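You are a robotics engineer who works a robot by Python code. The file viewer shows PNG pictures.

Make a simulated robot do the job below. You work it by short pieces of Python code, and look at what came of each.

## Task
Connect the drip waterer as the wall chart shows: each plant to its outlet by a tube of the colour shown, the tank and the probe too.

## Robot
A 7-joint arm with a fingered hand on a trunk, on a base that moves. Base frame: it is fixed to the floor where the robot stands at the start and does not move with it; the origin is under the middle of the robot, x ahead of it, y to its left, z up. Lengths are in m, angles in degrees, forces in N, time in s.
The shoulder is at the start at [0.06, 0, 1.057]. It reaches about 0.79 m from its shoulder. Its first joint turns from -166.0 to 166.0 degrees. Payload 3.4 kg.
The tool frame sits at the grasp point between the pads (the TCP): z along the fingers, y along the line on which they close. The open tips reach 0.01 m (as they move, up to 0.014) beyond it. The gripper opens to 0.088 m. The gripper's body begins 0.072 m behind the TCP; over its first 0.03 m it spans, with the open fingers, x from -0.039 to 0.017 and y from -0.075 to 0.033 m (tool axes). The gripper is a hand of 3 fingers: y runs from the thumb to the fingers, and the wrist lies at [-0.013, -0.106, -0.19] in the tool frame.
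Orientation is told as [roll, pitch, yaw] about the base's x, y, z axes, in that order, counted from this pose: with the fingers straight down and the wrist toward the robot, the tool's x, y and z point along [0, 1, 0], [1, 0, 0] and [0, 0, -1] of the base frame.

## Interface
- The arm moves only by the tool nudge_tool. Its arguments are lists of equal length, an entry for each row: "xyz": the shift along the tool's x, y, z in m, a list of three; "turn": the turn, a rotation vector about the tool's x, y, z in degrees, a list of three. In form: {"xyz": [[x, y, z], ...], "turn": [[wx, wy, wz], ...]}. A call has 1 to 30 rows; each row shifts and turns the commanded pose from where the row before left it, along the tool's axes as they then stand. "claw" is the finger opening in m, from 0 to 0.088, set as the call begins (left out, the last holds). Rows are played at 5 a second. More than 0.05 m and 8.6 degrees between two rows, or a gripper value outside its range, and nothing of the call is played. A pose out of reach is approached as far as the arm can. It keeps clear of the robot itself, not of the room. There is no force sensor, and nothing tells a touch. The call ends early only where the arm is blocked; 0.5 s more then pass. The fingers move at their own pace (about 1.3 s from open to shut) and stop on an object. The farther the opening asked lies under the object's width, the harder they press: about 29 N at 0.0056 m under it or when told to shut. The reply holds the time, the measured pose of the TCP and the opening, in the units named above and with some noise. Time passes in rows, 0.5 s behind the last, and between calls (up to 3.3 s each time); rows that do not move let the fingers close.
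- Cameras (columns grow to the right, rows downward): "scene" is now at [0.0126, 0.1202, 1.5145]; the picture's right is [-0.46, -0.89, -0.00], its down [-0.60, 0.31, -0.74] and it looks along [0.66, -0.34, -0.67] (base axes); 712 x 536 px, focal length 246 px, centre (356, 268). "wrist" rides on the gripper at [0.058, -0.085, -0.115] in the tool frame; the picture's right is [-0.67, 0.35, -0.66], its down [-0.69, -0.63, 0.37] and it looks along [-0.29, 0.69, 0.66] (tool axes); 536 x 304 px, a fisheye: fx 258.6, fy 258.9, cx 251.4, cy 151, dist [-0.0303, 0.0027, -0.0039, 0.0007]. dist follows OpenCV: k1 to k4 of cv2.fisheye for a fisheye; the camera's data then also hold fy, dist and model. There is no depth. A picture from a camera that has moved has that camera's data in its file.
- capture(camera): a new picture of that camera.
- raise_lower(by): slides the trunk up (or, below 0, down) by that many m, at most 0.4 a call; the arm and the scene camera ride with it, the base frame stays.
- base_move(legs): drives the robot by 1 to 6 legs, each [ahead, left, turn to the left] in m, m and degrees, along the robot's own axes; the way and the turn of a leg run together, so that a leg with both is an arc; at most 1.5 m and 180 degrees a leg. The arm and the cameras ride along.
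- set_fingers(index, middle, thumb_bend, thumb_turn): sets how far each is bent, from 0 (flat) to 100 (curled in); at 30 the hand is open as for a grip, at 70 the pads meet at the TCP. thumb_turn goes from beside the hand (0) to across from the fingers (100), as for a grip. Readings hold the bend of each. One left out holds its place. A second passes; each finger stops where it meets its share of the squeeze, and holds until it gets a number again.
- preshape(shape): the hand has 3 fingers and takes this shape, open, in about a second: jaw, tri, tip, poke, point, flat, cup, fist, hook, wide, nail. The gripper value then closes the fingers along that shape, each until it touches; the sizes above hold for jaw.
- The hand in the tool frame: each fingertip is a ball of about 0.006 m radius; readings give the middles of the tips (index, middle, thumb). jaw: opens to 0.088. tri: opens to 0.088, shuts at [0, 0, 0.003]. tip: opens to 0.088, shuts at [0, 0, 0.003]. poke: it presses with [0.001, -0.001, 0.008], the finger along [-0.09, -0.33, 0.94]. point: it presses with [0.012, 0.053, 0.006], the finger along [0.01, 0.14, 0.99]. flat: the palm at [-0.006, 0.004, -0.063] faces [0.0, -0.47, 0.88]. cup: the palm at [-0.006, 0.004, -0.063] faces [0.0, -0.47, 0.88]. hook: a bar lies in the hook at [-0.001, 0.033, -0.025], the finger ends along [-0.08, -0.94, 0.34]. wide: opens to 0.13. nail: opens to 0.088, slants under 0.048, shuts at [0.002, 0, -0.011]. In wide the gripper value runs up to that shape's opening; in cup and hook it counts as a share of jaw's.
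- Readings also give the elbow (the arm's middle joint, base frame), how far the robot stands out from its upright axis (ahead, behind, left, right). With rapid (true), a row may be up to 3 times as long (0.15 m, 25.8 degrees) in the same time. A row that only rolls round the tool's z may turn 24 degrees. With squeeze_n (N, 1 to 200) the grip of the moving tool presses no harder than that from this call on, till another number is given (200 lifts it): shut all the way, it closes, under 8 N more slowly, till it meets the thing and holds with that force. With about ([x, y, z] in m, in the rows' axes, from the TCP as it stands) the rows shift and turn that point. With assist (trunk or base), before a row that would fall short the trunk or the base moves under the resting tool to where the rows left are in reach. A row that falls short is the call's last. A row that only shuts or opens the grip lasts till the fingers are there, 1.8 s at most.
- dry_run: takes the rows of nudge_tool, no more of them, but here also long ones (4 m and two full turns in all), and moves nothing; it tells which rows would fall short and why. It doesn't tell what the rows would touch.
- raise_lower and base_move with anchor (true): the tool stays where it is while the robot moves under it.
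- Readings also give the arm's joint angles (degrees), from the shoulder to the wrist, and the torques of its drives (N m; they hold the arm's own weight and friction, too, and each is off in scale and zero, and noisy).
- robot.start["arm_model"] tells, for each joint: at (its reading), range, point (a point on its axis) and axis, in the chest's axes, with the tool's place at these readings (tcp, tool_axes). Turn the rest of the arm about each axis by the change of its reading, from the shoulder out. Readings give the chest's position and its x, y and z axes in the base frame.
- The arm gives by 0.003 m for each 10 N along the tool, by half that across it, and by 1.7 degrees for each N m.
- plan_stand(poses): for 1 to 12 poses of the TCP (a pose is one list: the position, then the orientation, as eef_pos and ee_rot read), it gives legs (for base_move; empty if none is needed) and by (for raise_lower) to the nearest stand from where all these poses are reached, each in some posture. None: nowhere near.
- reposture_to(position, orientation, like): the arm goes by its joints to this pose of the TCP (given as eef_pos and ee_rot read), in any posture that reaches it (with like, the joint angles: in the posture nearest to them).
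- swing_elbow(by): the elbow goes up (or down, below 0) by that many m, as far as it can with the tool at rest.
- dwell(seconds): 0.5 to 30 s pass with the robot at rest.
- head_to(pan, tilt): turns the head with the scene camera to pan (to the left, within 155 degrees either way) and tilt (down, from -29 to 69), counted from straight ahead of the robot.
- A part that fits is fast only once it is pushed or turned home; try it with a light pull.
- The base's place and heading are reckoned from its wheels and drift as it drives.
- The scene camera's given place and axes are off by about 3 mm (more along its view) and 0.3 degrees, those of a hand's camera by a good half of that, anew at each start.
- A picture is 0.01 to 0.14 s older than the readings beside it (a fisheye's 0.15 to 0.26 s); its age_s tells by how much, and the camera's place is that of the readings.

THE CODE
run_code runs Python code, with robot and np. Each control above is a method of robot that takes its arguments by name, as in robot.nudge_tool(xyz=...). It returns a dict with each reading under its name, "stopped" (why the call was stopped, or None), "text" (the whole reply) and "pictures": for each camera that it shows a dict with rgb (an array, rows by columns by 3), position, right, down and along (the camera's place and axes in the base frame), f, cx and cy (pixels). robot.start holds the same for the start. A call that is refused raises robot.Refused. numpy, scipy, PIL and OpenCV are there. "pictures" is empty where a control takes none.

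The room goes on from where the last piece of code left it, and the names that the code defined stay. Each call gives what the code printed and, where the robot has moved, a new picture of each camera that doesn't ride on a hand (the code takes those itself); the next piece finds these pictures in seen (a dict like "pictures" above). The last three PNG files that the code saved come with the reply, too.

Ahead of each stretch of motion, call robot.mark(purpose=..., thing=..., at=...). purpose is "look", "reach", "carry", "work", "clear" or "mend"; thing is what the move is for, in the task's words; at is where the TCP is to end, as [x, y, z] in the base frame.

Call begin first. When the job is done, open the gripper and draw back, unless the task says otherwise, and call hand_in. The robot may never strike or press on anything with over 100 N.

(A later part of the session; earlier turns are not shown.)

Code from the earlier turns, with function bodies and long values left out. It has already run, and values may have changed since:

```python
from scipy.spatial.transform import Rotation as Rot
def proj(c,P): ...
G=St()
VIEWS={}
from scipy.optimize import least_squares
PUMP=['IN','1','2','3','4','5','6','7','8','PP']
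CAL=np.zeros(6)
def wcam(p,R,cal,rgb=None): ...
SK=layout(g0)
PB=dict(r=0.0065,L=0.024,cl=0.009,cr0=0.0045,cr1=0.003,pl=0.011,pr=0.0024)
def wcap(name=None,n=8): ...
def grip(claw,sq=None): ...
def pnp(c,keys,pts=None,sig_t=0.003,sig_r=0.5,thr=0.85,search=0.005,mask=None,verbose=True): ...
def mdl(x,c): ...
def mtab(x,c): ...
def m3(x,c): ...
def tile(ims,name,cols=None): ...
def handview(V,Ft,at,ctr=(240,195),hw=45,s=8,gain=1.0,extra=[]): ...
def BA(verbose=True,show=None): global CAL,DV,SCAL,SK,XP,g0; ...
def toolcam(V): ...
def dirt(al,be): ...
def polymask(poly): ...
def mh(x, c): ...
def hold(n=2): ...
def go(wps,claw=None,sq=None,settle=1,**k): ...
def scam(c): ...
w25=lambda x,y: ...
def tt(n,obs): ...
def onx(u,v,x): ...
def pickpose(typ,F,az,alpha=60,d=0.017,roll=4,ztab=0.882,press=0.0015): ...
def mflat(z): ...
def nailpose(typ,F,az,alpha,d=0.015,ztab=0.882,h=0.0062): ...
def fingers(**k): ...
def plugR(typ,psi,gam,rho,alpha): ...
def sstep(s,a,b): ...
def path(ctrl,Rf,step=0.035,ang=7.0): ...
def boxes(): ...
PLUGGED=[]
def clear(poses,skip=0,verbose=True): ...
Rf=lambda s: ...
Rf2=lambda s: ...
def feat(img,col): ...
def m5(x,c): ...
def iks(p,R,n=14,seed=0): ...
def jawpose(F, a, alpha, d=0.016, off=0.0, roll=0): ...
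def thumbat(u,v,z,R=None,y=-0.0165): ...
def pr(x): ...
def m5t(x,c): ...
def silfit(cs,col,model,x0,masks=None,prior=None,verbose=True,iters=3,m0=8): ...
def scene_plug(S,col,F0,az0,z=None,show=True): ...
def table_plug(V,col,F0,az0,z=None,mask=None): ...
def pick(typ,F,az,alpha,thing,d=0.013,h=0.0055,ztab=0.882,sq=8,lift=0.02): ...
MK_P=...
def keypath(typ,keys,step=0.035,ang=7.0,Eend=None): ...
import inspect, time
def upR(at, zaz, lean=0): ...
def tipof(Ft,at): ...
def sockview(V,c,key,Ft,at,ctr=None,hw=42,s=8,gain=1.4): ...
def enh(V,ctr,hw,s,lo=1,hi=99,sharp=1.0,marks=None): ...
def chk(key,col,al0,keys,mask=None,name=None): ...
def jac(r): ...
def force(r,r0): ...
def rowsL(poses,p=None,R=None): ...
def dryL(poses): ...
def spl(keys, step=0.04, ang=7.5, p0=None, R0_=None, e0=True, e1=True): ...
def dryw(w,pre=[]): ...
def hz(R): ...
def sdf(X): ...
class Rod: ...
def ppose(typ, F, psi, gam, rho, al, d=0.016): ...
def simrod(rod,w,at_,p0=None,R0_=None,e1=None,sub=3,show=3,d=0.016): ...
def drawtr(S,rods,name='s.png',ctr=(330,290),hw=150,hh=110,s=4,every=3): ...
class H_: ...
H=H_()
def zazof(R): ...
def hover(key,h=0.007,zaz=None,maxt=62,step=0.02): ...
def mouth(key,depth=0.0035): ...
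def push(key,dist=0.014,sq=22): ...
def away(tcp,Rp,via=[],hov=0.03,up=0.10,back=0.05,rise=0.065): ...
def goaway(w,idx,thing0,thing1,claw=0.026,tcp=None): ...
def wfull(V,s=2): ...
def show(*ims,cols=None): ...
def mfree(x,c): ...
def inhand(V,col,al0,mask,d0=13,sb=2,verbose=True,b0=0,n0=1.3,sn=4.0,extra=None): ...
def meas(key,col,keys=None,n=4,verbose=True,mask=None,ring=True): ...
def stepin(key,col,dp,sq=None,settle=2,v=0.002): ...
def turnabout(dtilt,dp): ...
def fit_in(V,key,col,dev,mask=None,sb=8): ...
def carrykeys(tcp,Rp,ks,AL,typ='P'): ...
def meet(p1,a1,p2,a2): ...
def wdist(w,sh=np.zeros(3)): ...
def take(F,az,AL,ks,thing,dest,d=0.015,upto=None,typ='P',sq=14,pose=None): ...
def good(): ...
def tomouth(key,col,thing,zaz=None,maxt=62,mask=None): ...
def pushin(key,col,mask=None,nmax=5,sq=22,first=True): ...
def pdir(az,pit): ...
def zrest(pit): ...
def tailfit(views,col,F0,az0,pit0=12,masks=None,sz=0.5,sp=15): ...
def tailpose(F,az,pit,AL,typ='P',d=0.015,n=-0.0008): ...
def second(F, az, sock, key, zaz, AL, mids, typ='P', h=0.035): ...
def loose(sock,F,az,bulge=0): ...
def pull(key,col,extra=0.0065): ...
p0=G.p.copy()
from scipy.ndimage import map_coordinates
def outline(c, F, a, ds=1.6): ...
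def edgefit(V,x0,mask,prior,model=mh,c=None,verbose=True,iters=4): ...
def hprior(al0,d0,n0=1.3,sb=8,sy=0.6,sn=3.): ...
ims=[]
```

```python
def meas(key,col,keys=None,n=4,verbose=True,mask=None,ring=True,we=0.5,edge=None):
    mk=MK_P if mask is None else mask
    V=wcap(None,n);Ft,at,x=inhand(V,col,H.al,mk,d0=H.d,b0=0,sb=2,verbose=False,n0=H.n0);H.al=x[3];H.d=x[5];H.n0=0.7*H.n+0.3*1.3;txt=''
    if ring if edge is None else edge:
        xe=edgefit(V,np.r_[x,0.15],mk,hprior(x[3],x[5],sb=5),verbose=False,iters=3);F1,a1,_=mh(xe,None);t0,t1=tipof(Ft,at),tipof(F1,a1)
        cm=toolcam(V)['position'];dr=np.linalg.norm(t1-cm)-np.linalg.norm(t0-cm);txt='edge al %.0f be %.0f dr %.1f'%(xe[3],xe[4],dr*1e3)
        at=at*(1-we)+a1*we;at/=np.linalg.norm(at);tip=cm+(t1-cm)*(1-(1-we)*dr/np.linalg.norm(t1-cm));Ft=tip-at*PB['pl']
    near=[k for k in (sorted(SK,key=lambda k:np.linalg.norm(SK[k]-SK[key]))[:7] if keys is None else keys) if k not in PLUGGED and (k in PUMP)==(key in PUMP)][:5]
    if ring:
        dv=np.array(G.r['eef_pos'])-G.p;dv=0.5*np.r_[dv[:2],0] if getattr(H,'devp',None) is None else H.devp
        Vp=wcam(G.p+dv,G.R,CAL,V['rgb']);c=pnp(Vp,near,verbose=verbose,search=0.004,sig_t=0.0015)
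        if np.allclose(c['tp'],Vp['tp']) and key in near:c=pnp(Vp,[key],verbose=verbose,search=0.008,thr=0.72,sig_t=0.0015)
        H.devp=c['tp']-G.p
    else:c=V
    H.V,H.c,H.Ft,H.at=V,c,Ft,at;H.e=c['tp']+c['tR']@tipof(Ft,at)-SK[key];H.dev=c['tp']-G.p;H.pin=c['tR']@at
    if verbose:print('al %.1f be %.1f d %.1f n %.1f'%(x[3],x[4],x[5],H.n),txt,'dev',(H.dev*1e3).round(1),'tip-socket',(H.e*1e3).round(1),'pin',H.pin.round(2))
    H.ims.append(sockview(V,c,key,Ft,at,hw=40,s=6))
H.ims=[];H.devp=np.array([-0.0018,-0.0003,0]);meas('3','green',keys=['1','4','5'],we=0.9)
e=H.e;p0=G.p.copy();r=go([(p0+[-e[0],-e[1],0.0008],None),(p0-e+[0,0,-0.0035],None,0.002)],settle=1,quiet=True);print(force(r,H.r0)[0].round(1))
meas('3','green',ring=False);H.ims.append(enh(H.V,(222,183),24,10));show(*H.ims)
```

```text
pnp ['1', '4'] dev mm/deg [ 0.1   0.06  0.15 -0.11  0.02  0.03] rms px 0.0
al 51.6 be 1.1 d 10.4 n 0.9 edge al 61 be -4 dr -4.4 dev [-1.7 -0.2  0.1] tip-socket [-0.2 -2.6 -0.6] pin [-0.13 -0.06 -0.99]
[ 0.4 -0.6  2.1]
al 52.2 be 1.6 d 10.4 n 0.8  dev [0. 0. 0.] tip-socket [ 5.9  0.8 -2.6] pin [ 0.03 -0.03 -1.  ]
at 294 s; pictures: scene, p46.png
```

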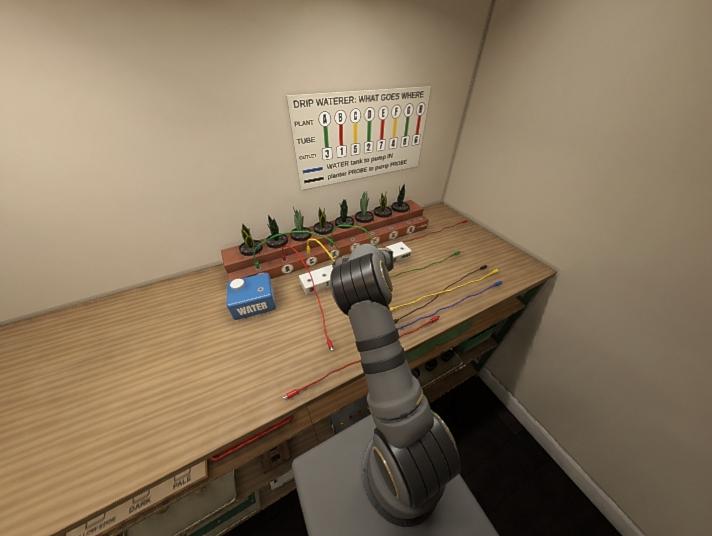

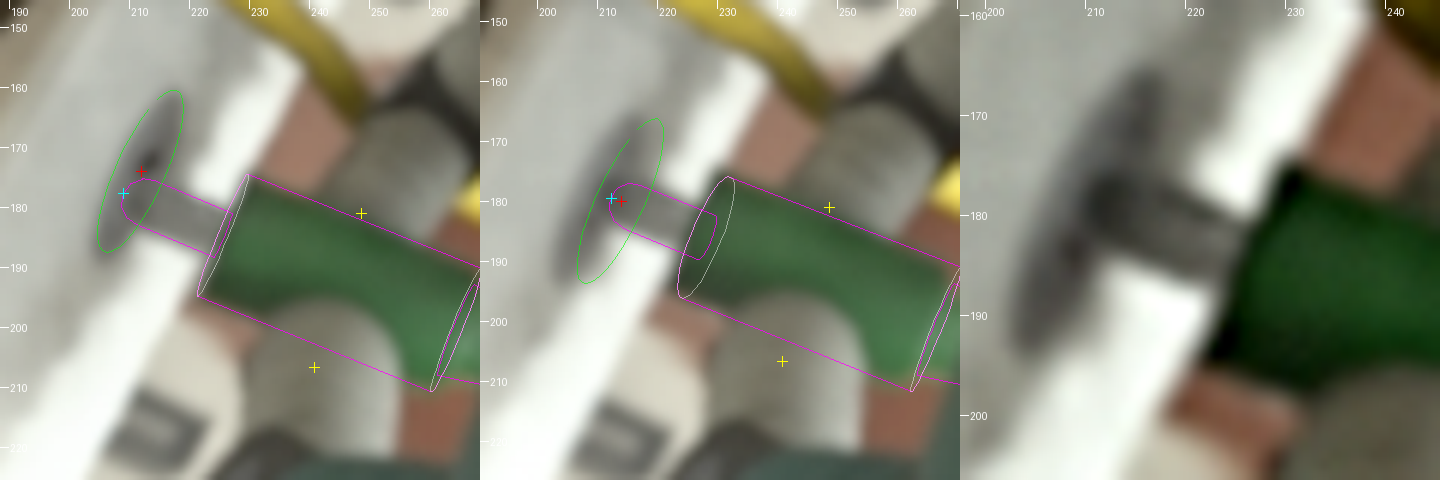

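```python
H.ims=[];robot.mark(purpose='work',thing='push green plug into pump outlet 3',at=(G.p+[0,0,-0.008]).tolist())
r=go([(G.p+[-0.0007,-0.0003,0],None),(G.p+[-0.0014,-0.0006,0],None),(G.p+[-0.0014,-0.0006,-0.003],None,0.0015)],claw=0.0,sq=22,settle=1,quiet=True);print(force(r,H.r0),r['finger_gap'])
meas('3','green',ring=False,edge=True,we=0.9);H.ims.append(enh(H.V,(224,183),24,10));show(*H.ims);show(wfull(H.V))
```

```text
(array([ 5.7676, -0.6458,  4.8681]), array([-0.0871, -0.3402,  0.0729, -0.2443, -0.235 ,  0.0885, -0.0475])) 0.0023
al 42.5 be 0.7 d 8.8 n -0.3 edge al 49 be -1 dr -1.7 dev [0. 0. 0.] tip-socket [ 4.  -0.6 -5.2] pin [ 0.07 -0.1  -0.99]
at 295 s; pictures: scene, p47.png, p48.png
```

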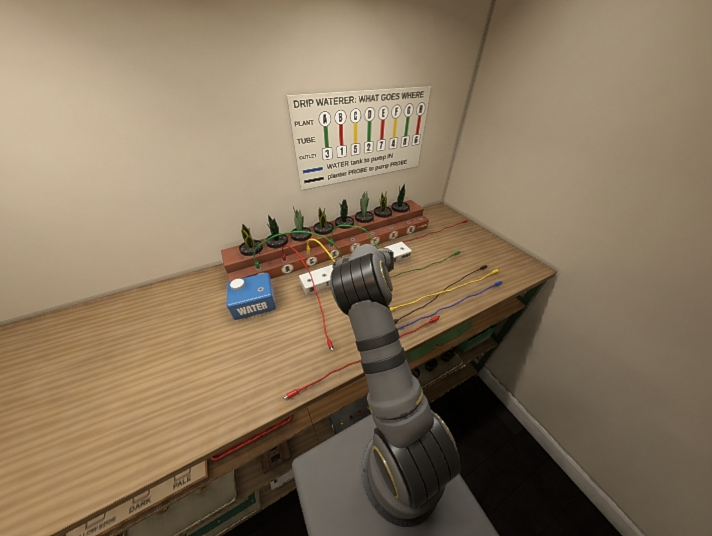

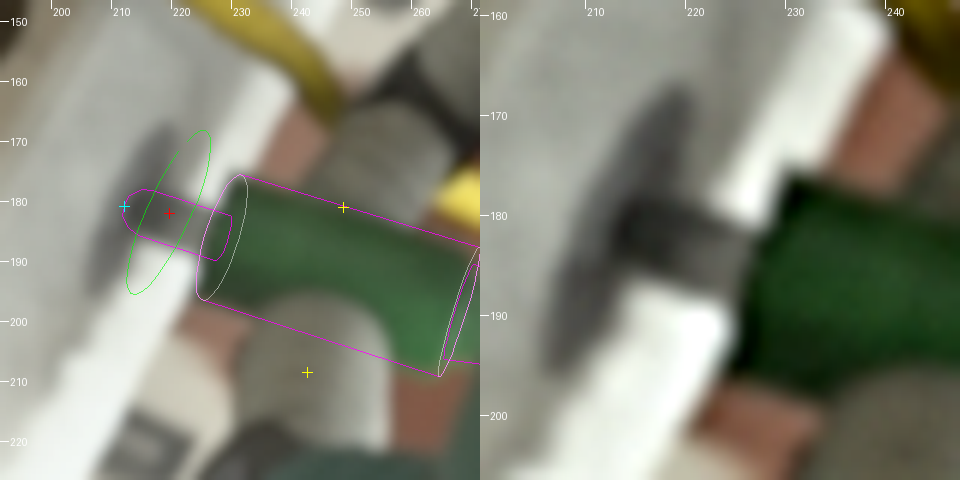

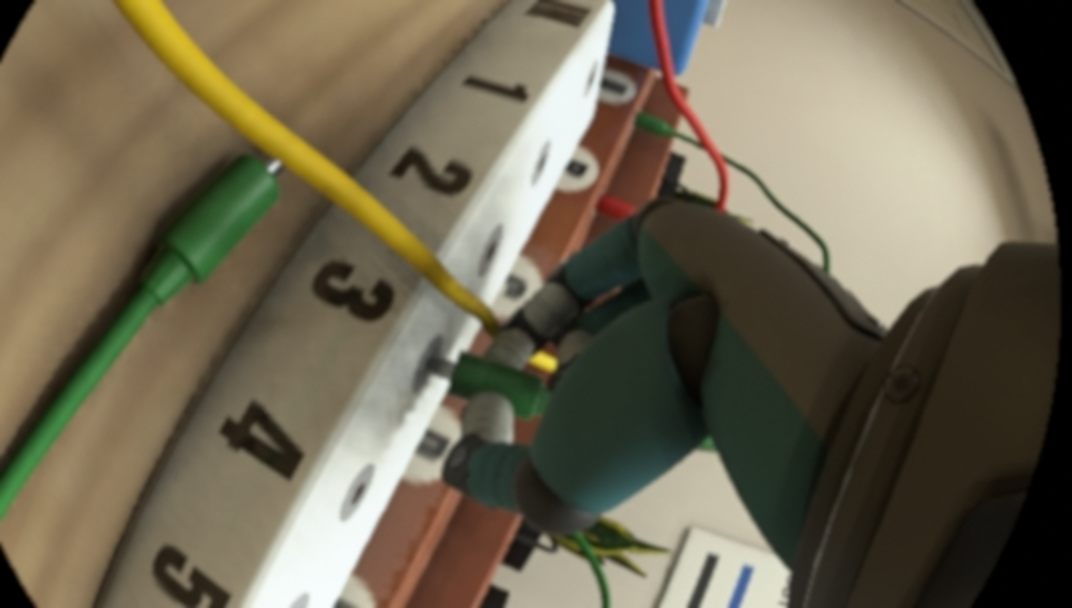

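```python
H.ims=[];stepin('3','green',[2.3,-1.0,-2.8],v=0.0015,settle=1);show(*H.ims)
```

```text
t 295.7 F [ 6.1 -0.8  7.5] gap 0.0023
al 44.9 be 0.3 d 7.7 n -0.1  dev [0. 0. 0.] tip-socket [ 7.7 -1.7 -5.6] pin [ 0.14 -0.11 -0.98]
  depth ~ 2.3
at 296 s; pictures: scene, p49.png
```

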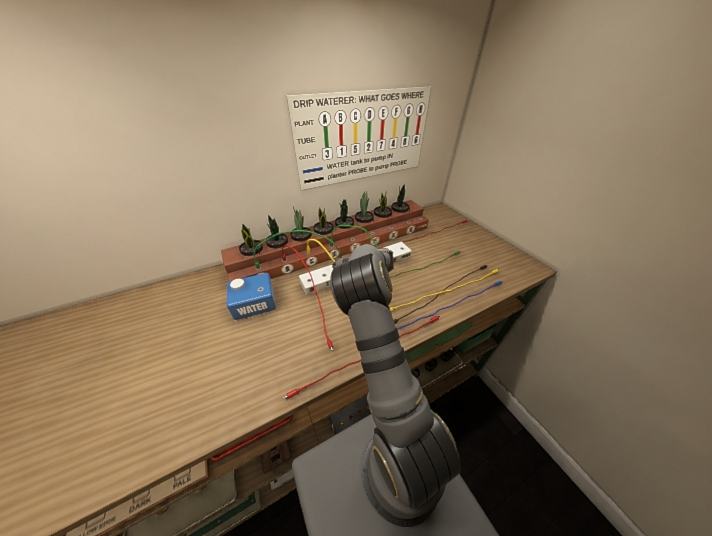

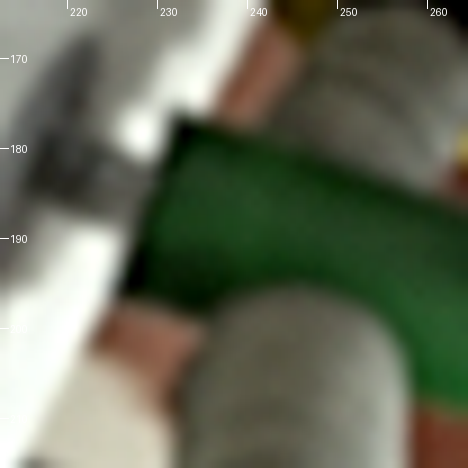

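```python
H.ims=[];stepin('3','green',[2.4,-2.0,0],v=0.0012,settle=1);print(np.array(G.r['eef_pos'])-G.p);show(*H.ims,sockview(H.V,H.c,'3',H.Ft,H.at,hw=40))
```

```text
t 296.6 F [2.5 1.  5.2] gap 0.0035
al 49.7 be -0.3 d 7.3 n -0.6  dev [0. 0. 0.] tip-socket [ 8.3 -3.  -5.4] pin [ 0.06 -0.08 -1.  ]
  depth ~ 3.1
[-0.0012  0.0029  0.0024]
at 297 s; pictures: scene, p50.png
```

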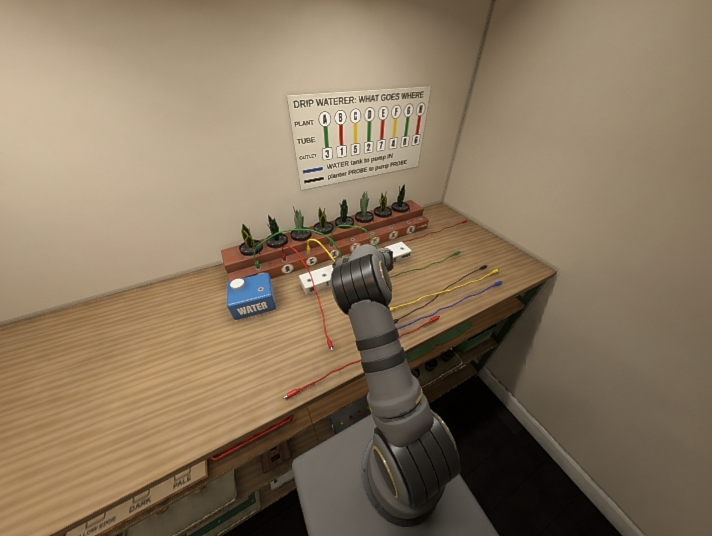

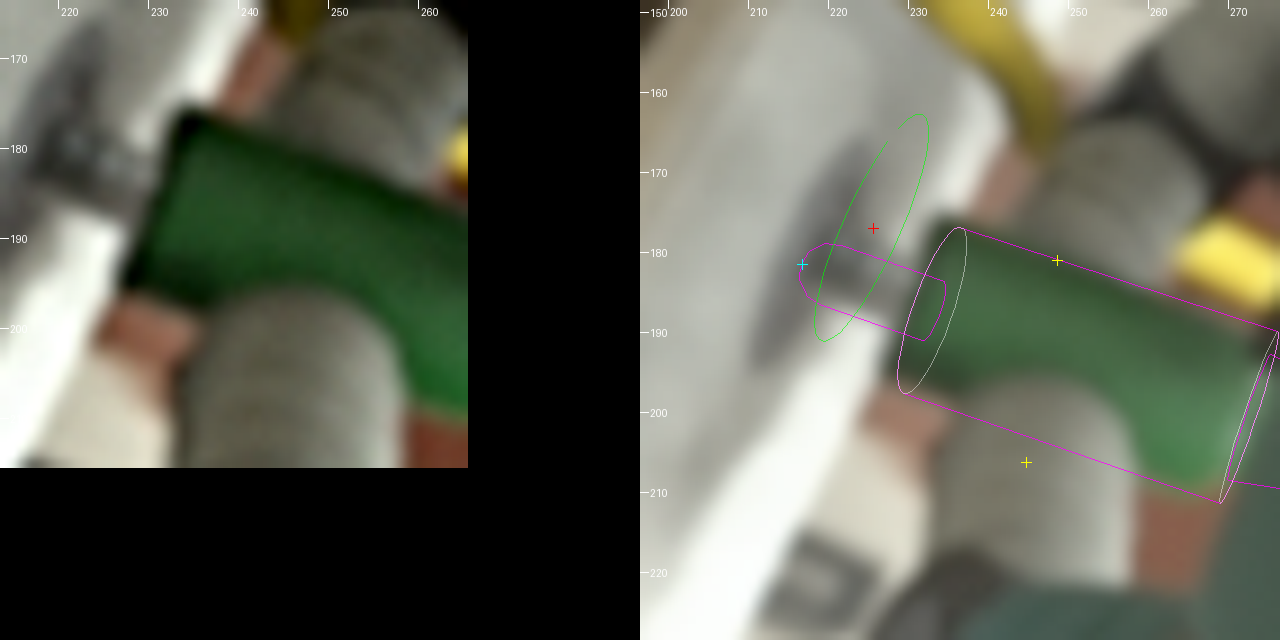

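```python
def reseat(key,col,dp,thing,claw=0.0112,sq=12,mask=None):
    p0=G.p.copy();dp=np.array(dp)*1e-3;robot.mark(purpose='mend',thing=thing,at=(p0+dp).tolist())
    r=go([(p0+dp*0.25,None),(p0+dp,None,0.004)],claw=claw,sq=sq,settle=0,quiet=True);V=wcap(None,1);r=grip(0.0,sq)
    H.n0=1;H.d=15;H.ims=[enh(V,(235,190),30,8)];meas(key,col,ring=False,edge=True,mask=mask);H.ims.append(enh(H.V,(235,190),30,8));print('F',force(G.r,H.r0)[0].round(1))
H.al=53;reseat('3','green',[-4.5,2.2,9.5],'seat the pinch anew on the green plug in outlet 3');show(*H.ims)
```

```text
t 299.5 gap 0.0077 tips [[0.0033, 0.009, -0.0109], [-0.0074, -0.003, -0.0443], [0.0016, -0.0112, -0.0109]] bend [74.0, 97.0, 50.0, 100.0] dev [-1.1  1.1  0. ] tq [-0.03, -10.57, -2.38, -4.49, 0.48, -0.24, 0.06]
al 50.7 be 0.9 d 13.1 n 0.1 edge al 53 be 1 dr -1.4 dev [0. 0. 0.] tip-socket [ 3.9 -0.3 -2.1] pin [ 0.03 -0.05 -1.  ]
F [ 1.9 -0.5 -0.2]
at 300 s; pictures: scene, p51.png
```

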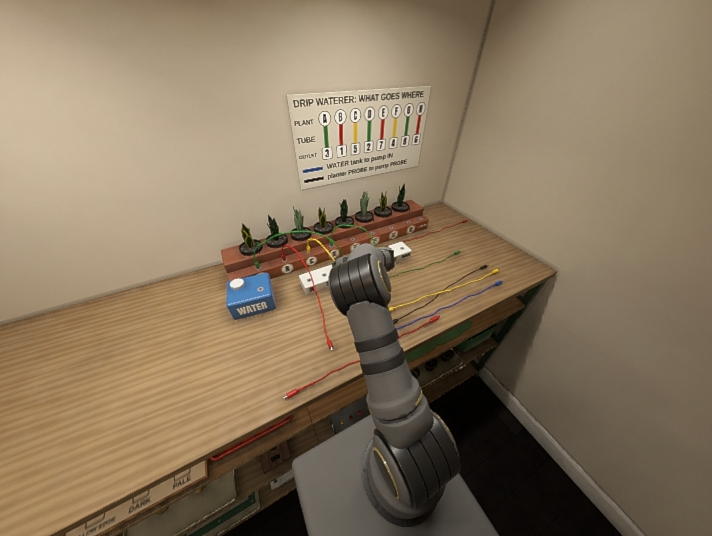

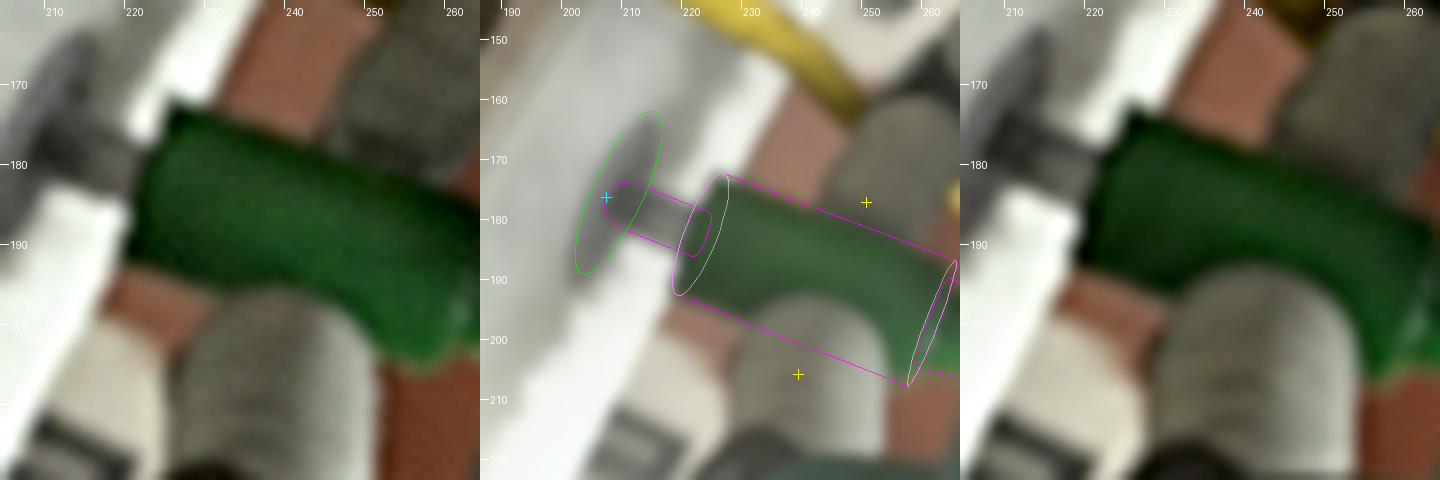

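```python
robot.mark(purpose='work',thing='push green plug into pump outlet 3',at=(G.p+[0,0,-0.008]).tolist());H.r0=G.r
ok=pushin('3','green',nmax=6);show(*H.ims,cols=3)
```

```text
t 300.9 move [ 0.4 -0.6 -6.5] F [ 2.1 -1.1  7.8] al 50 d 12.2 n -0.2 pin [ 0.07 -0.06] depth 3.8
t 301.7 move [ 1.2 -0.9 -3.6] F [ 3.5 -1.1 11.3] al 45 d 9.3 n -1.3 pin [ 0.14 -0.1 ] depth 3.1
t 303.1 move [ 2.  -1.2 -2.1] F [ 2.4 -0.5 13.1] al 48 d 7.9 n -1.6 pin [ 0.09 -0.08] depth 3.0
t 304.3 move [ 1.3 -0.8 -1.3] F [ 2.2  0.4 12.3] al 51 d 7.5 n -2.0 pin [ 0.03 -0.06] depth 4.3
t 305.4 move [ 0.8 -0.4 -1.6] F [ 6.2 -0.1 11.7] al 51 d 6.5 n -2.5 pin [ 0.04 -0.08] depth 5.2
t 307.0 move [ 1.7 -0.6 -2.9] F [ 7.8 -0.  11.4] al 65 d 3.5 n -9.5 pin [-0.17  0.04] depth 3.3
at 307 s; pictures: scene, p52.png
```

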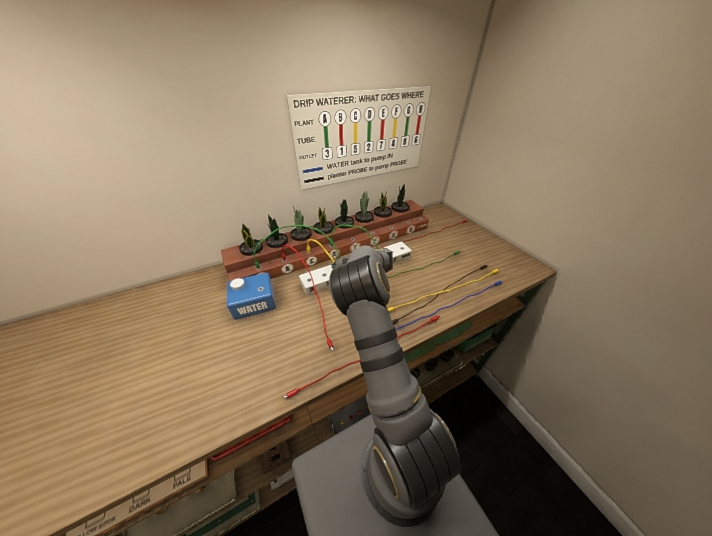

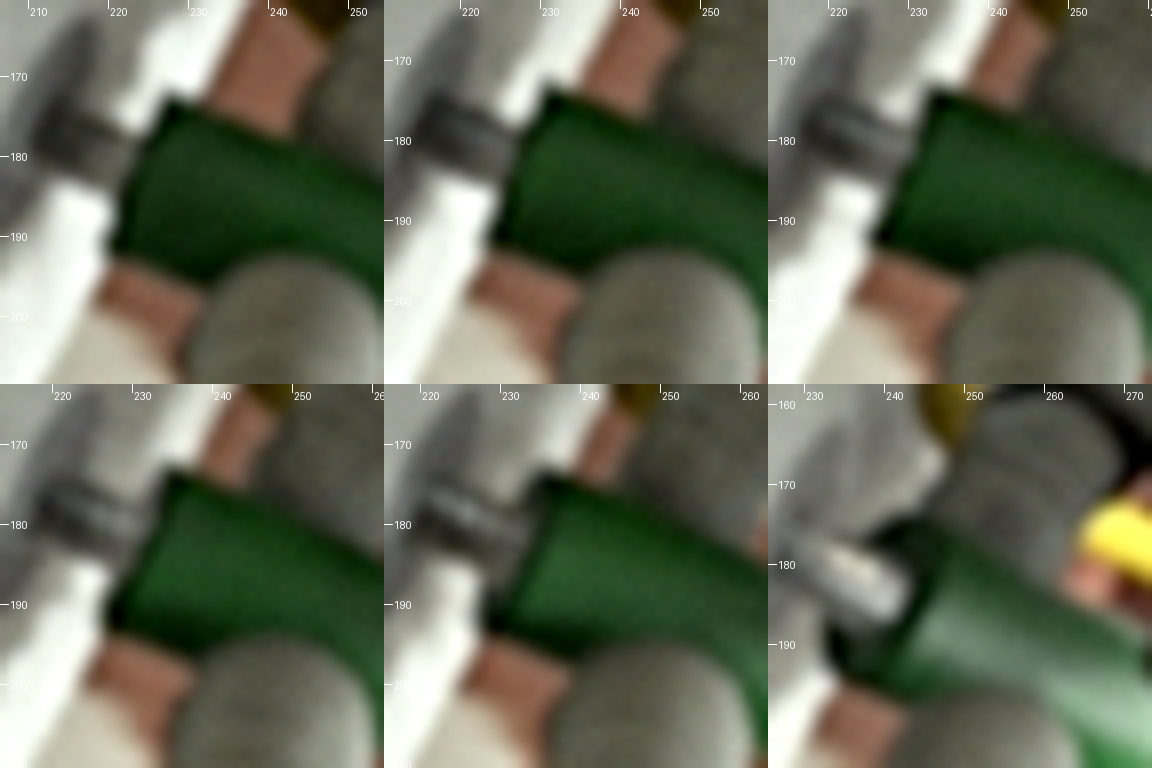

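```python
V=wcap('Aty',10);show(enh(V,(250,190),40,10,hi=97),wfull(V).crop((150,0,950,608)));print(G.p,np.array(G.r['eef_pos'])-G.p,G.r['finger_gap'],G.r['fingertips'])
g=np.array(G.r['eef_pos'])+G.R@np.array([0.0016,-0.002,-0.0098]);print('grip-socket',((g-SK['3'])*1e3).round(1))
```

```text
[ 0.6742 -0.2186  0.9201] [0.0007 0.0032 0.0062] 0.0088 [[0.0037, 0.0089, -0.012], [-0.0075, -0.0015, -0.049], [-0.0027, -0.0084, -0.0137]]
grip-socket [12.5 -1.8  9.4]
at 307 s; pictures: p53.png
```

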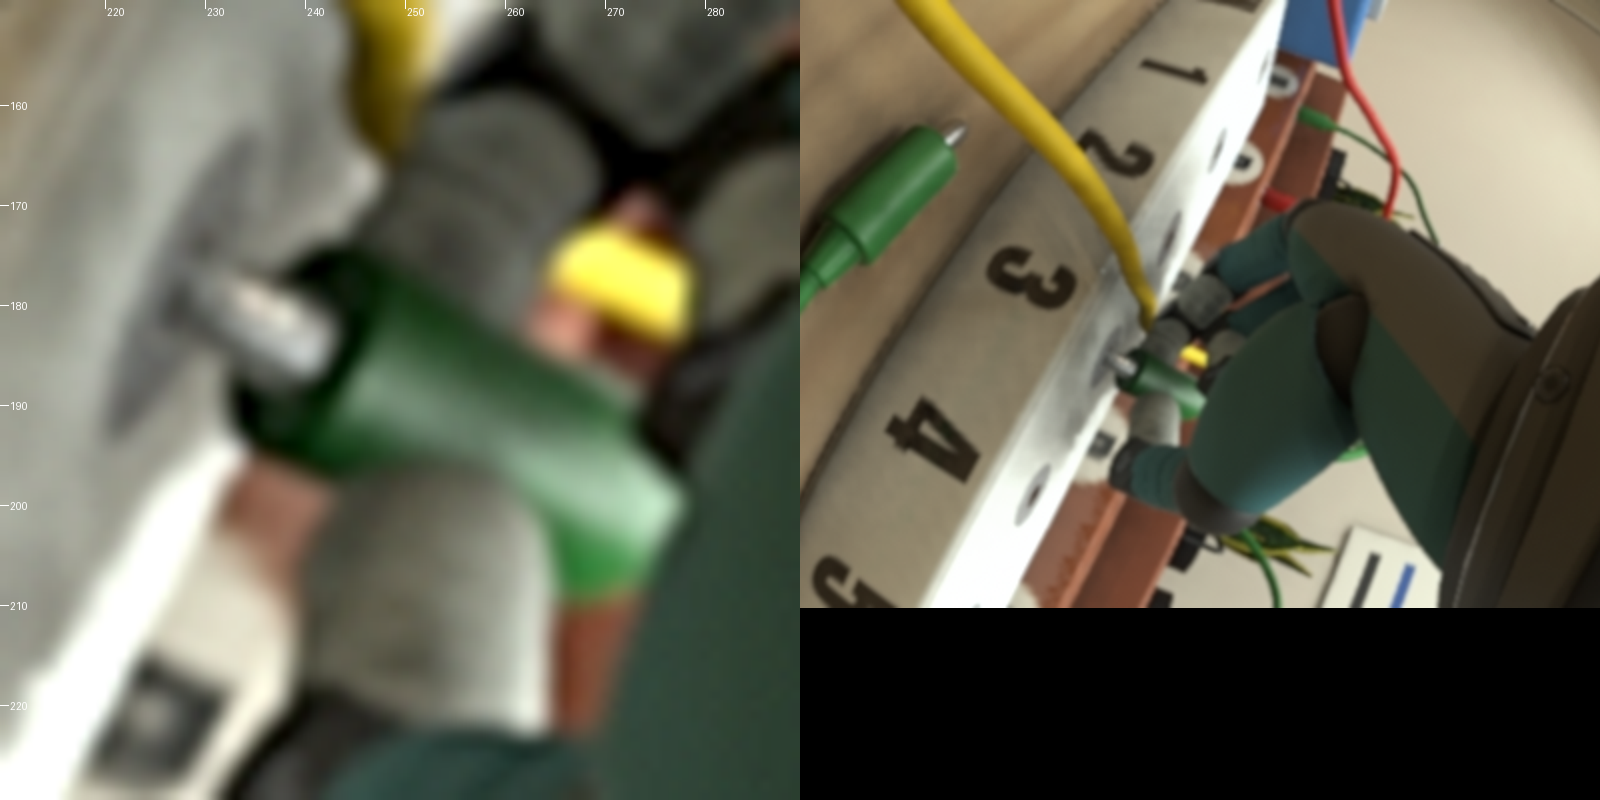

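```python
GP=np.array([0.0016,-0.002,-0.0098]);s3=SK['3'];dv=np.array([-0.0015,0.0,0]);tip=s3+[0,0,-0.0025]
def at_grip(g):return g-dv-G.R@GP
w=[]
for th,rad in((44,0.0145),(33,0.015),(22,0.0153),(11,0.0155),(0,0.0155)):
    t=np.radians(th);w.append((at_grip(tip+rad*np.array([np.sin(t),-0.2*np.sin(t),np.cos(t)])),None))
print([((a[0]-G.p)*1e3).round(1) for a in w])
robot.mark(purpose='mend',thing='set the green plug upright in outlet 3',at=w[-1][0].tolist())
r=go(w,claw=0.0,sq=9,settle=2);print(force(r,H.r0)[0].round(1))
V=wcap(None,8);show(enh(V,(245,188),36,10,hi=97))
```

```text
[array([-0.2,  2.9,  4.8]), array([-2.1,  3.3,  6.9]), array([-4.6,  3.8,  8.5]), array([-7.3,  4.3,  9.6]), array([-10.3,   4.9,   9.8])]
t 308.4 cmd [ 0.6639 -0.2136  0.9299] dev mm [1.5 0.3 1.3] deg [-0.2 -0.4 -0.2] gap 0.0059 q [ -2  46 -36  92 -72 -58  -7] elb [ 0.32 -0.04  1.22] tq [0.29, -8.52, -2.1, -1.78, -0.53, -0.1, 0.12] chest z 1.0575
[ 5.  -1.3  3.1]
at 308 s; pictures: scene, p54.png
```

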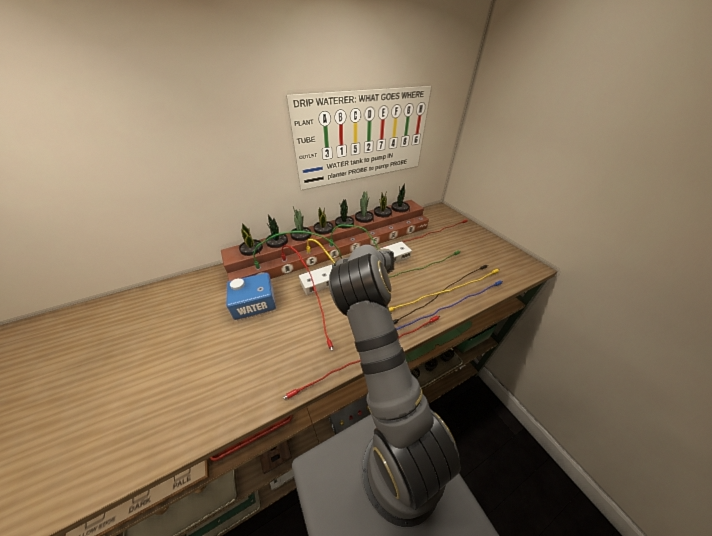

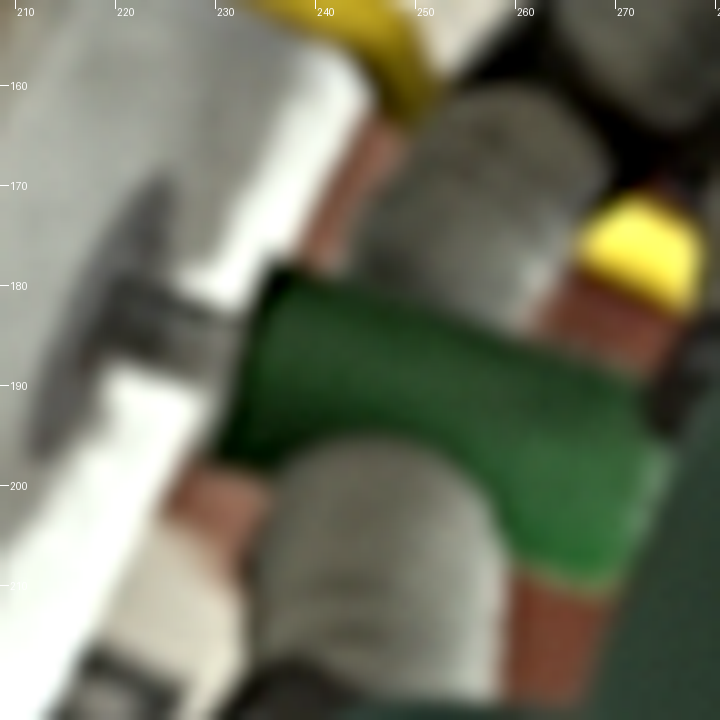

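```python
H.al=53;reseat('3','green',[2.5,0.5,9.0],'seat the pinch anew on the green plug in outlet 3',sq=10)
def gripoff(key):
    g=np.array(G.r['eef_pos'])+G.R@GP;return (g-SK[key])*1e3
print(gripoff('3').round(1));show(*H.ims)
```

```text
t 311.3 gap 0.0082 tips [[0.0029, 0.0099, -0.0099], [-0.0069, -0.003, -0.0426], [0.0017, -0.0115, -0.0108]] bend [74.0, 95.0, 50.0, 100.0] dev [-1.4  0.4 -2. ] tq [-0.32, -10.26, -2.1, -4.85, 0.44, -0.32, 0.07]
al 48.6 be -0.1 d 12.4 n 1.6 edge al 62 be -8 dr -6.1 dev [0. 0. 0.] tip-socket [ 2.6 -1.  -1.6] pin [-0.06 -0.1  -0.99]
F [-1.  -0.3  0.4]
[ 2.6  0.9 20. ]
at 311 s; pictures: scene, p55.png
```

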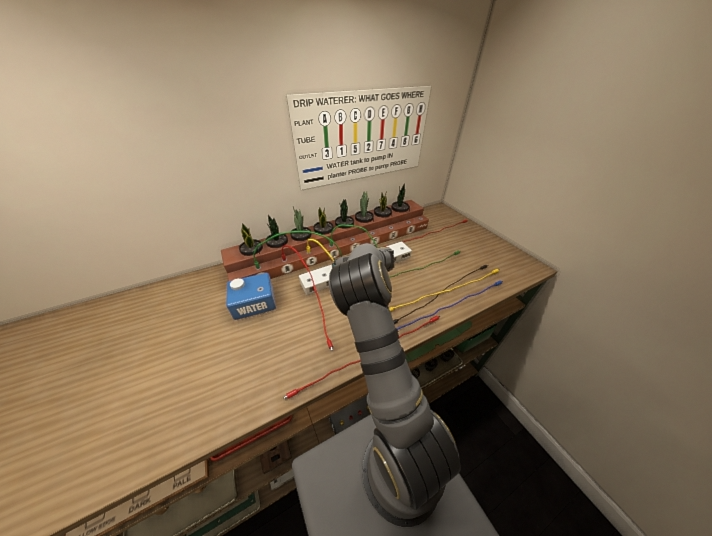

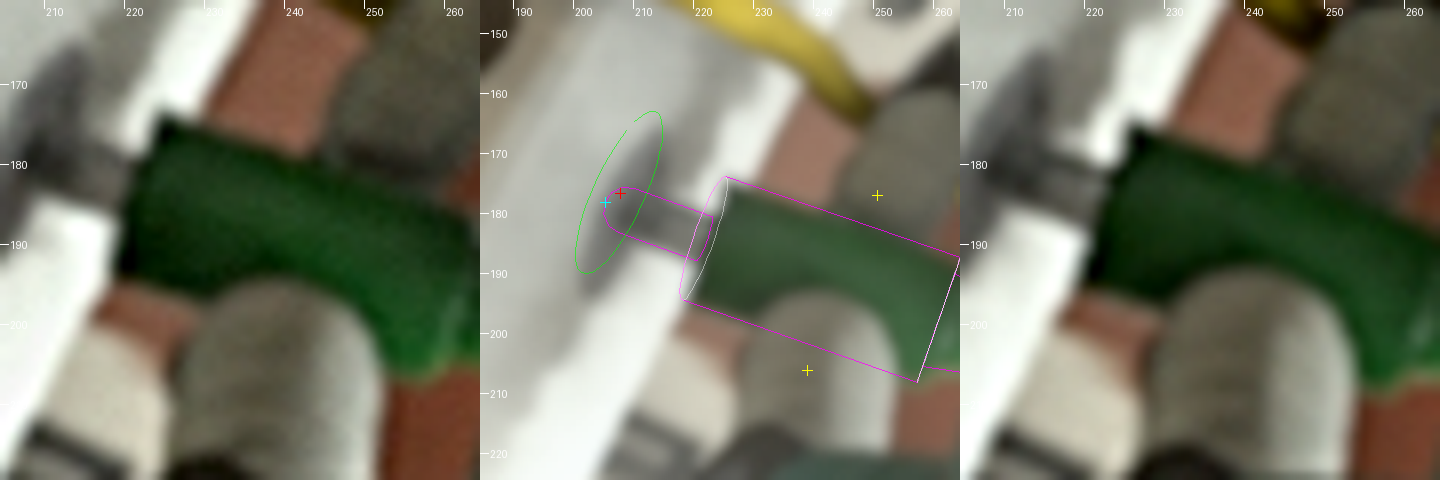

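```python
def latcorr(key):
    ry=G.R@(GP-toolcam(H.V)['position']);ry=ry[:2]/np.linalg.norm(ry[:2]);lt=np.array([-ry[1],ry[0]]);go_=gripoff(key)
    n_=G.R@np.cross([0,1,0],H.at);n_*=np.sign(n_@G.R[:,2]);go_=go_+n_*np.clip(H.n-1.3,-3,3)*0.5
    return -ry*(go_[:2]@ry)+lt*(H.pin[:2]@lt)*(H.d+7)
def pushin(key,col,mask=None,nmax=5,sq=22,first=True):
    H.F=force(G.r,H.r0)[0];last=-9;H.ims=[]
    for it in range(nmax+1):
        dep=-H.e[2]*1e3-0.44*H.F[2]
        if dep>8.6 and H.F[2]>12.5:print('HOME',round(dep,1));return True
        if H.d<8 and dep<7.5 or H.d<5 or not -4<H.n<8 or it==nmax:print('STOP');return False
        lat=np.clip(latcorr(key)*(0.95 if it==0 else 0.7),-3.5,3.5)*(1 if dep<7 else 0.4)
        dz=np.clip(0.44*(11.5-H.F[2])+(3.5 if dep>5 else 2.0),0.5,6.5) if H.F[2]<14 else 0.44*(12-H.F[2])
        p0=G.p.copy();tg=p0+np.r_[lat,-dz]*1e-3;kw={}
        if it==0 and first:
            pre=min(2.5,max(0,0.44*(3-H.F[2])));rows=[(p0+np.r_[lat*0.5,-pre]*1e-3,None),(p0+np.r_[lat,-pre]*1e-3,None),(p0+np.r_[lat,-pre-0.5]*1e-3,None),(tg,None,0.0025)];kw=dict(claw=0.0,sq=sq)
        elif dep-last<0.8 and dep<7:
            rows=[(p0+(tg-p0)*min(1,(k+1)/3)+1.2e-3*np.array([np.cos(t),np.sin(t),0]),None) for k,t in enumerate(np.pi+np.arange(4)*np.pi/2)]+[(tg,None)]
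        else:rows=[(tg,None,0.002)]
        last=dep;r=go(rows,settle=1,quiet=True,**kw);H.F=force(r,H.r0)[0]
        meas(key,col,ring=False,n=2,verbose=False,mask=mask);H.ims[-1]=enh(H.V,proj(H.V,H.V['tp']+H.V['tR']@(H.Ft-H.at*0.003)),24,8)
        print('t',r['clock'],'move',np.r_[lat,-dz].round(1),'F',H.F.round(1),'al %.0f d %.1f n %.1f'%(H.al,H.d,H.n),'gap',r['finger_gap'],'pin',H.pin[:2].round(2),'grip',gripoff(key).round(1),'depth %.1f'%(-H.e[2]*1e3-0.44*H.F[2]))
robot.mark(purpose='work',thing='push green plug into pump outlet 3',at=(G.p+[-0.003,-0.002,-0.008]).tolist());H.r0=G.r;print(latcorr('3'))
ok=pushin('3','green',nmax=4);show(*H.ims,cols=4)
```

```text
[-2.5122 -2.0917]
t 312.7 move [-2.4 -2.  -6.5] F [ 3.6 -0.4  7.1] al 47 d 11.2 n 0.6 gap 0.0072 pin [ 0.11 -0.07] grip [ 1.  -0.7 17.9] depth 2.2
t 314.0 move [-0.2 -1.1 -4. ] F [ 5.1 -1.4  9.7] al 47 d 8.2 n 0.2 gap 0.0074 pin [ 0.11 -0.08] grip [-0.6 -0.4 15.4] depth 2.0
t 315.3 move [ 0.9 -0.9 -2.8] F [ 3.9 -0.7 13.2] al 50 d 7.6 n 0.4 gap 0.0078 pin [ 0.06 -0.07] grip [ 1.7 -1.4 14.5] depth 2.8
STOP
at 315 s; pictures: scene, p56.png
```

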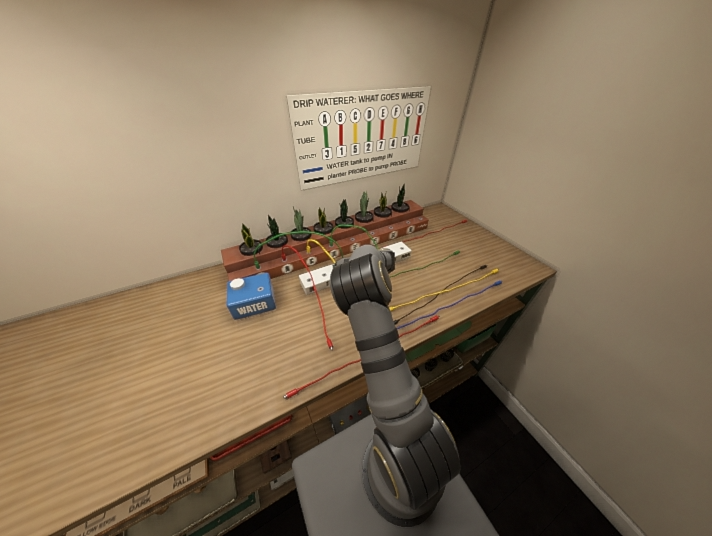

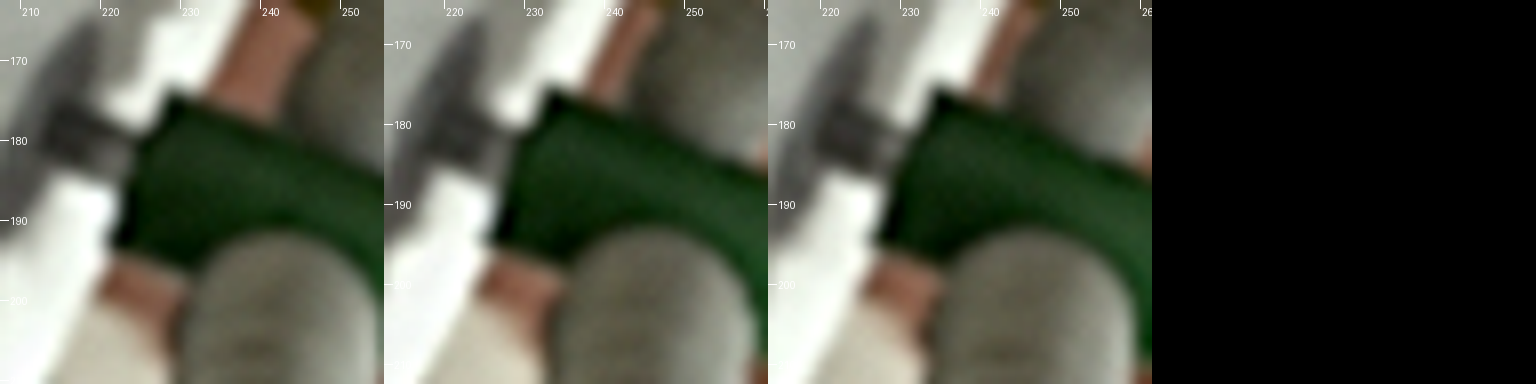

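```python
def rotabout(pt,lean,p=None,R=None):
    # turn so that the plug's top moves by -lean (lean: top offset per unit height, xy)
    p=G.p if p is None else p;R=G.R if R is None else R;Q=Rot.from_rotvec(np.array([lean[1],-lean[0],0])).as_matrix();return pt+Q@(p-pt),Q@R
def look(key,col,mask=None,edge=False):
    H.F=force(G.r,H.r0)[0];meas(key,col,ring=False,n=3,verbose=False,mask=mask,edge=edge);H.ims[-1]=enh(H.V,proj(H.V,H.V['tp']+H.V['tR']@(H.Ft-H.at*0.003)),26,9)
    print('t',G.r['clock'],'F',H.F.round(1),'al %.0f d %.1f n %.1f'%(H.al,H.d,H.n),'gap',G.r['finger_gap'],'pin',H.pin[:2].round(2),'grip',gripoff(key).round(1),'depth %.1f'%(-H.e[2]*1e3-0.44*H.F[2]))
H.ims=[];pt=G.p+G.R@tipof(H.Ft,H.at)
p,R=rotabout(pt,[0.08,0.075]);r=go([(p+[0,0,0.0005],R)],ang=2.5,settle=2,quiet=True);look('3','green');show(*H.ims)
```

```text
t 316.6 F [ 4.6 -0.8 10.8] al 49 d 7.5 n 0.2 gap 0.0077 pin [0.16 0.  ] grip [-0.7 -3.2 13.1] depth 3.2
at 317 s; pictures: scene, p57.png
```

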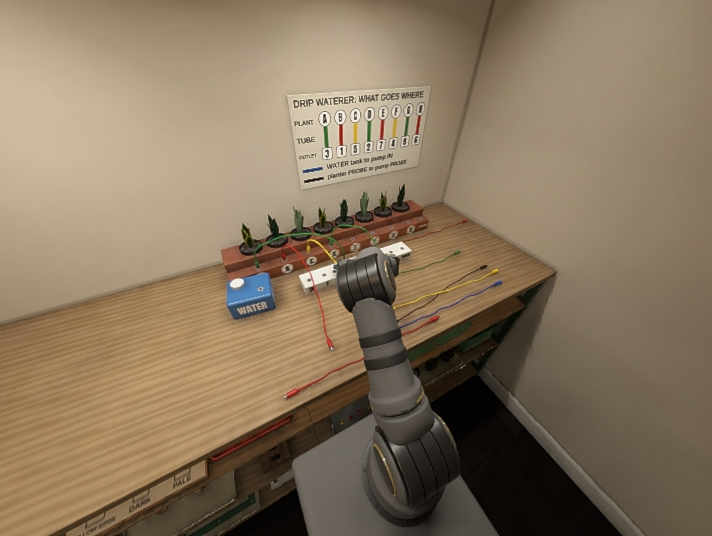

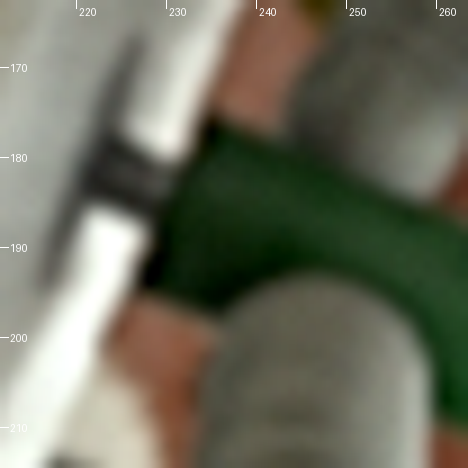

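```python
H.ims=[];pt=G.p+G.R@tipof(H.Ft,H.at)
p,R=rotabout(pt,[0.02,0.0]);r=go([(p+[0,0,-0.003],R,0.001)],settle=2,quiet=True);look('3','green');show(*H.ims,wfull(H.V))
```

```text
t 317.7 F [2.  0.2 8.3] al 49 d 7.4 n 0.1 gap 0.0078 pin [ 0.17 -0.01] grip [-0.9 -2.8  9.5] depth 7.2
at 318 s; pictures: scene, p58.png
```

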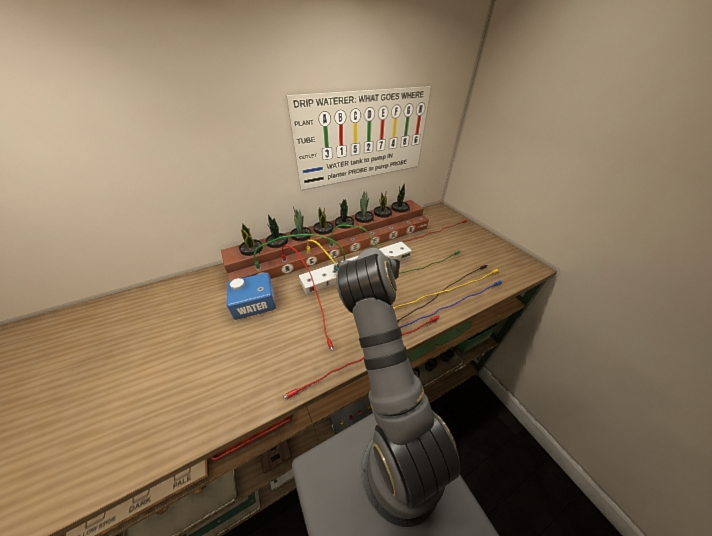

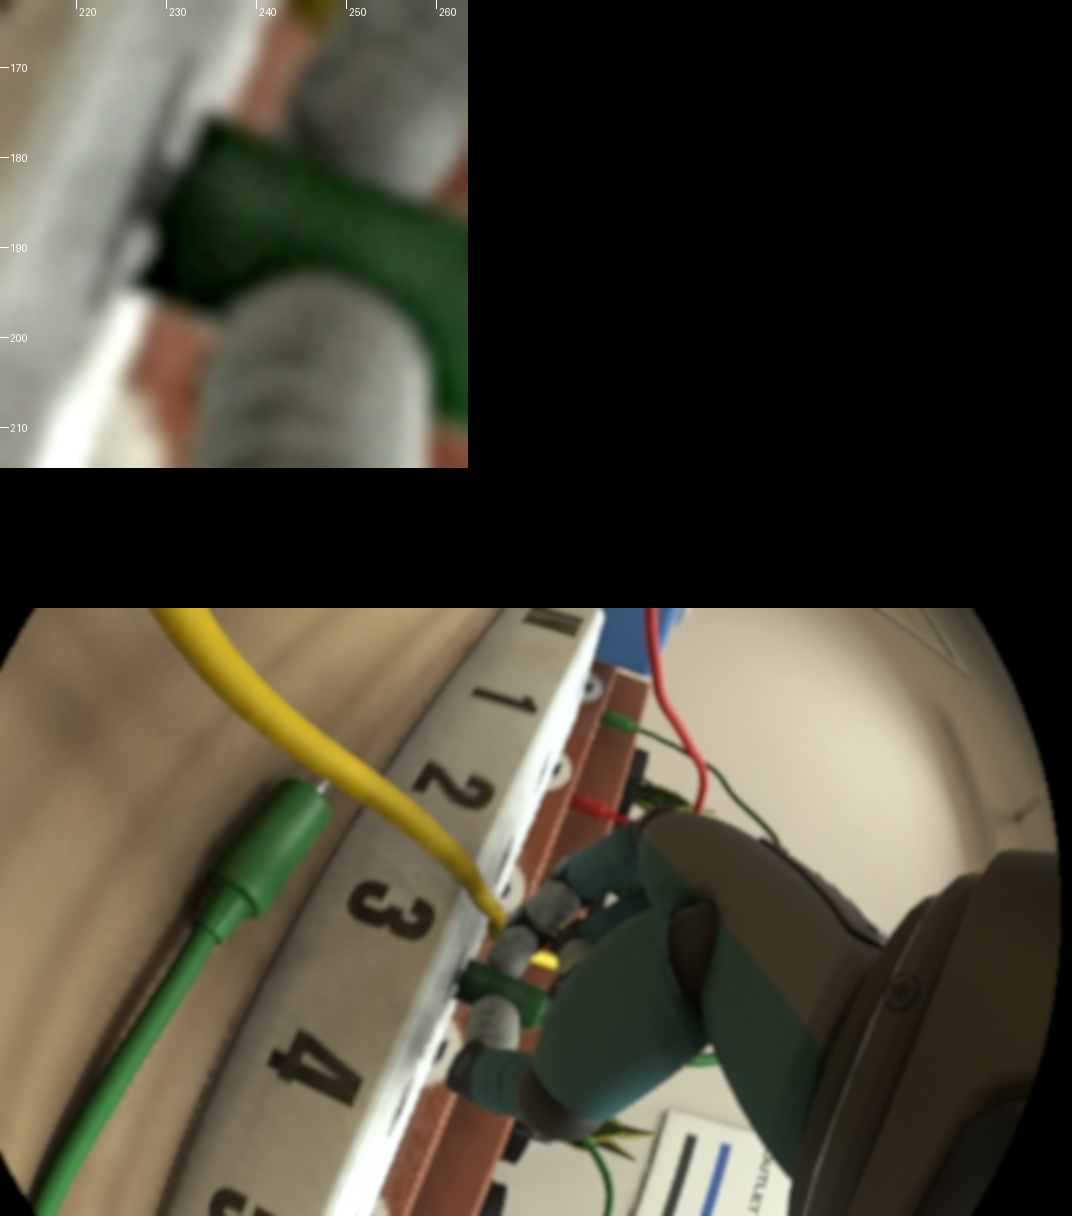

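```python
H.ims=[];r=go([(G.p+[0,0,-0.0048],None,0.0024)],settle=2,quiet=True);look('3','green');show(*H.ims)
```

```text
t 318.6 F [ 5.6 -1.2 13.6] al 49 d 7.2 n -0.0 gap 0.0079 pin [ 0.17 -0.01] grip [-0.2 -3.1  8.3] depth 9.5
at 319 s; pictures: scene, p59.png
```

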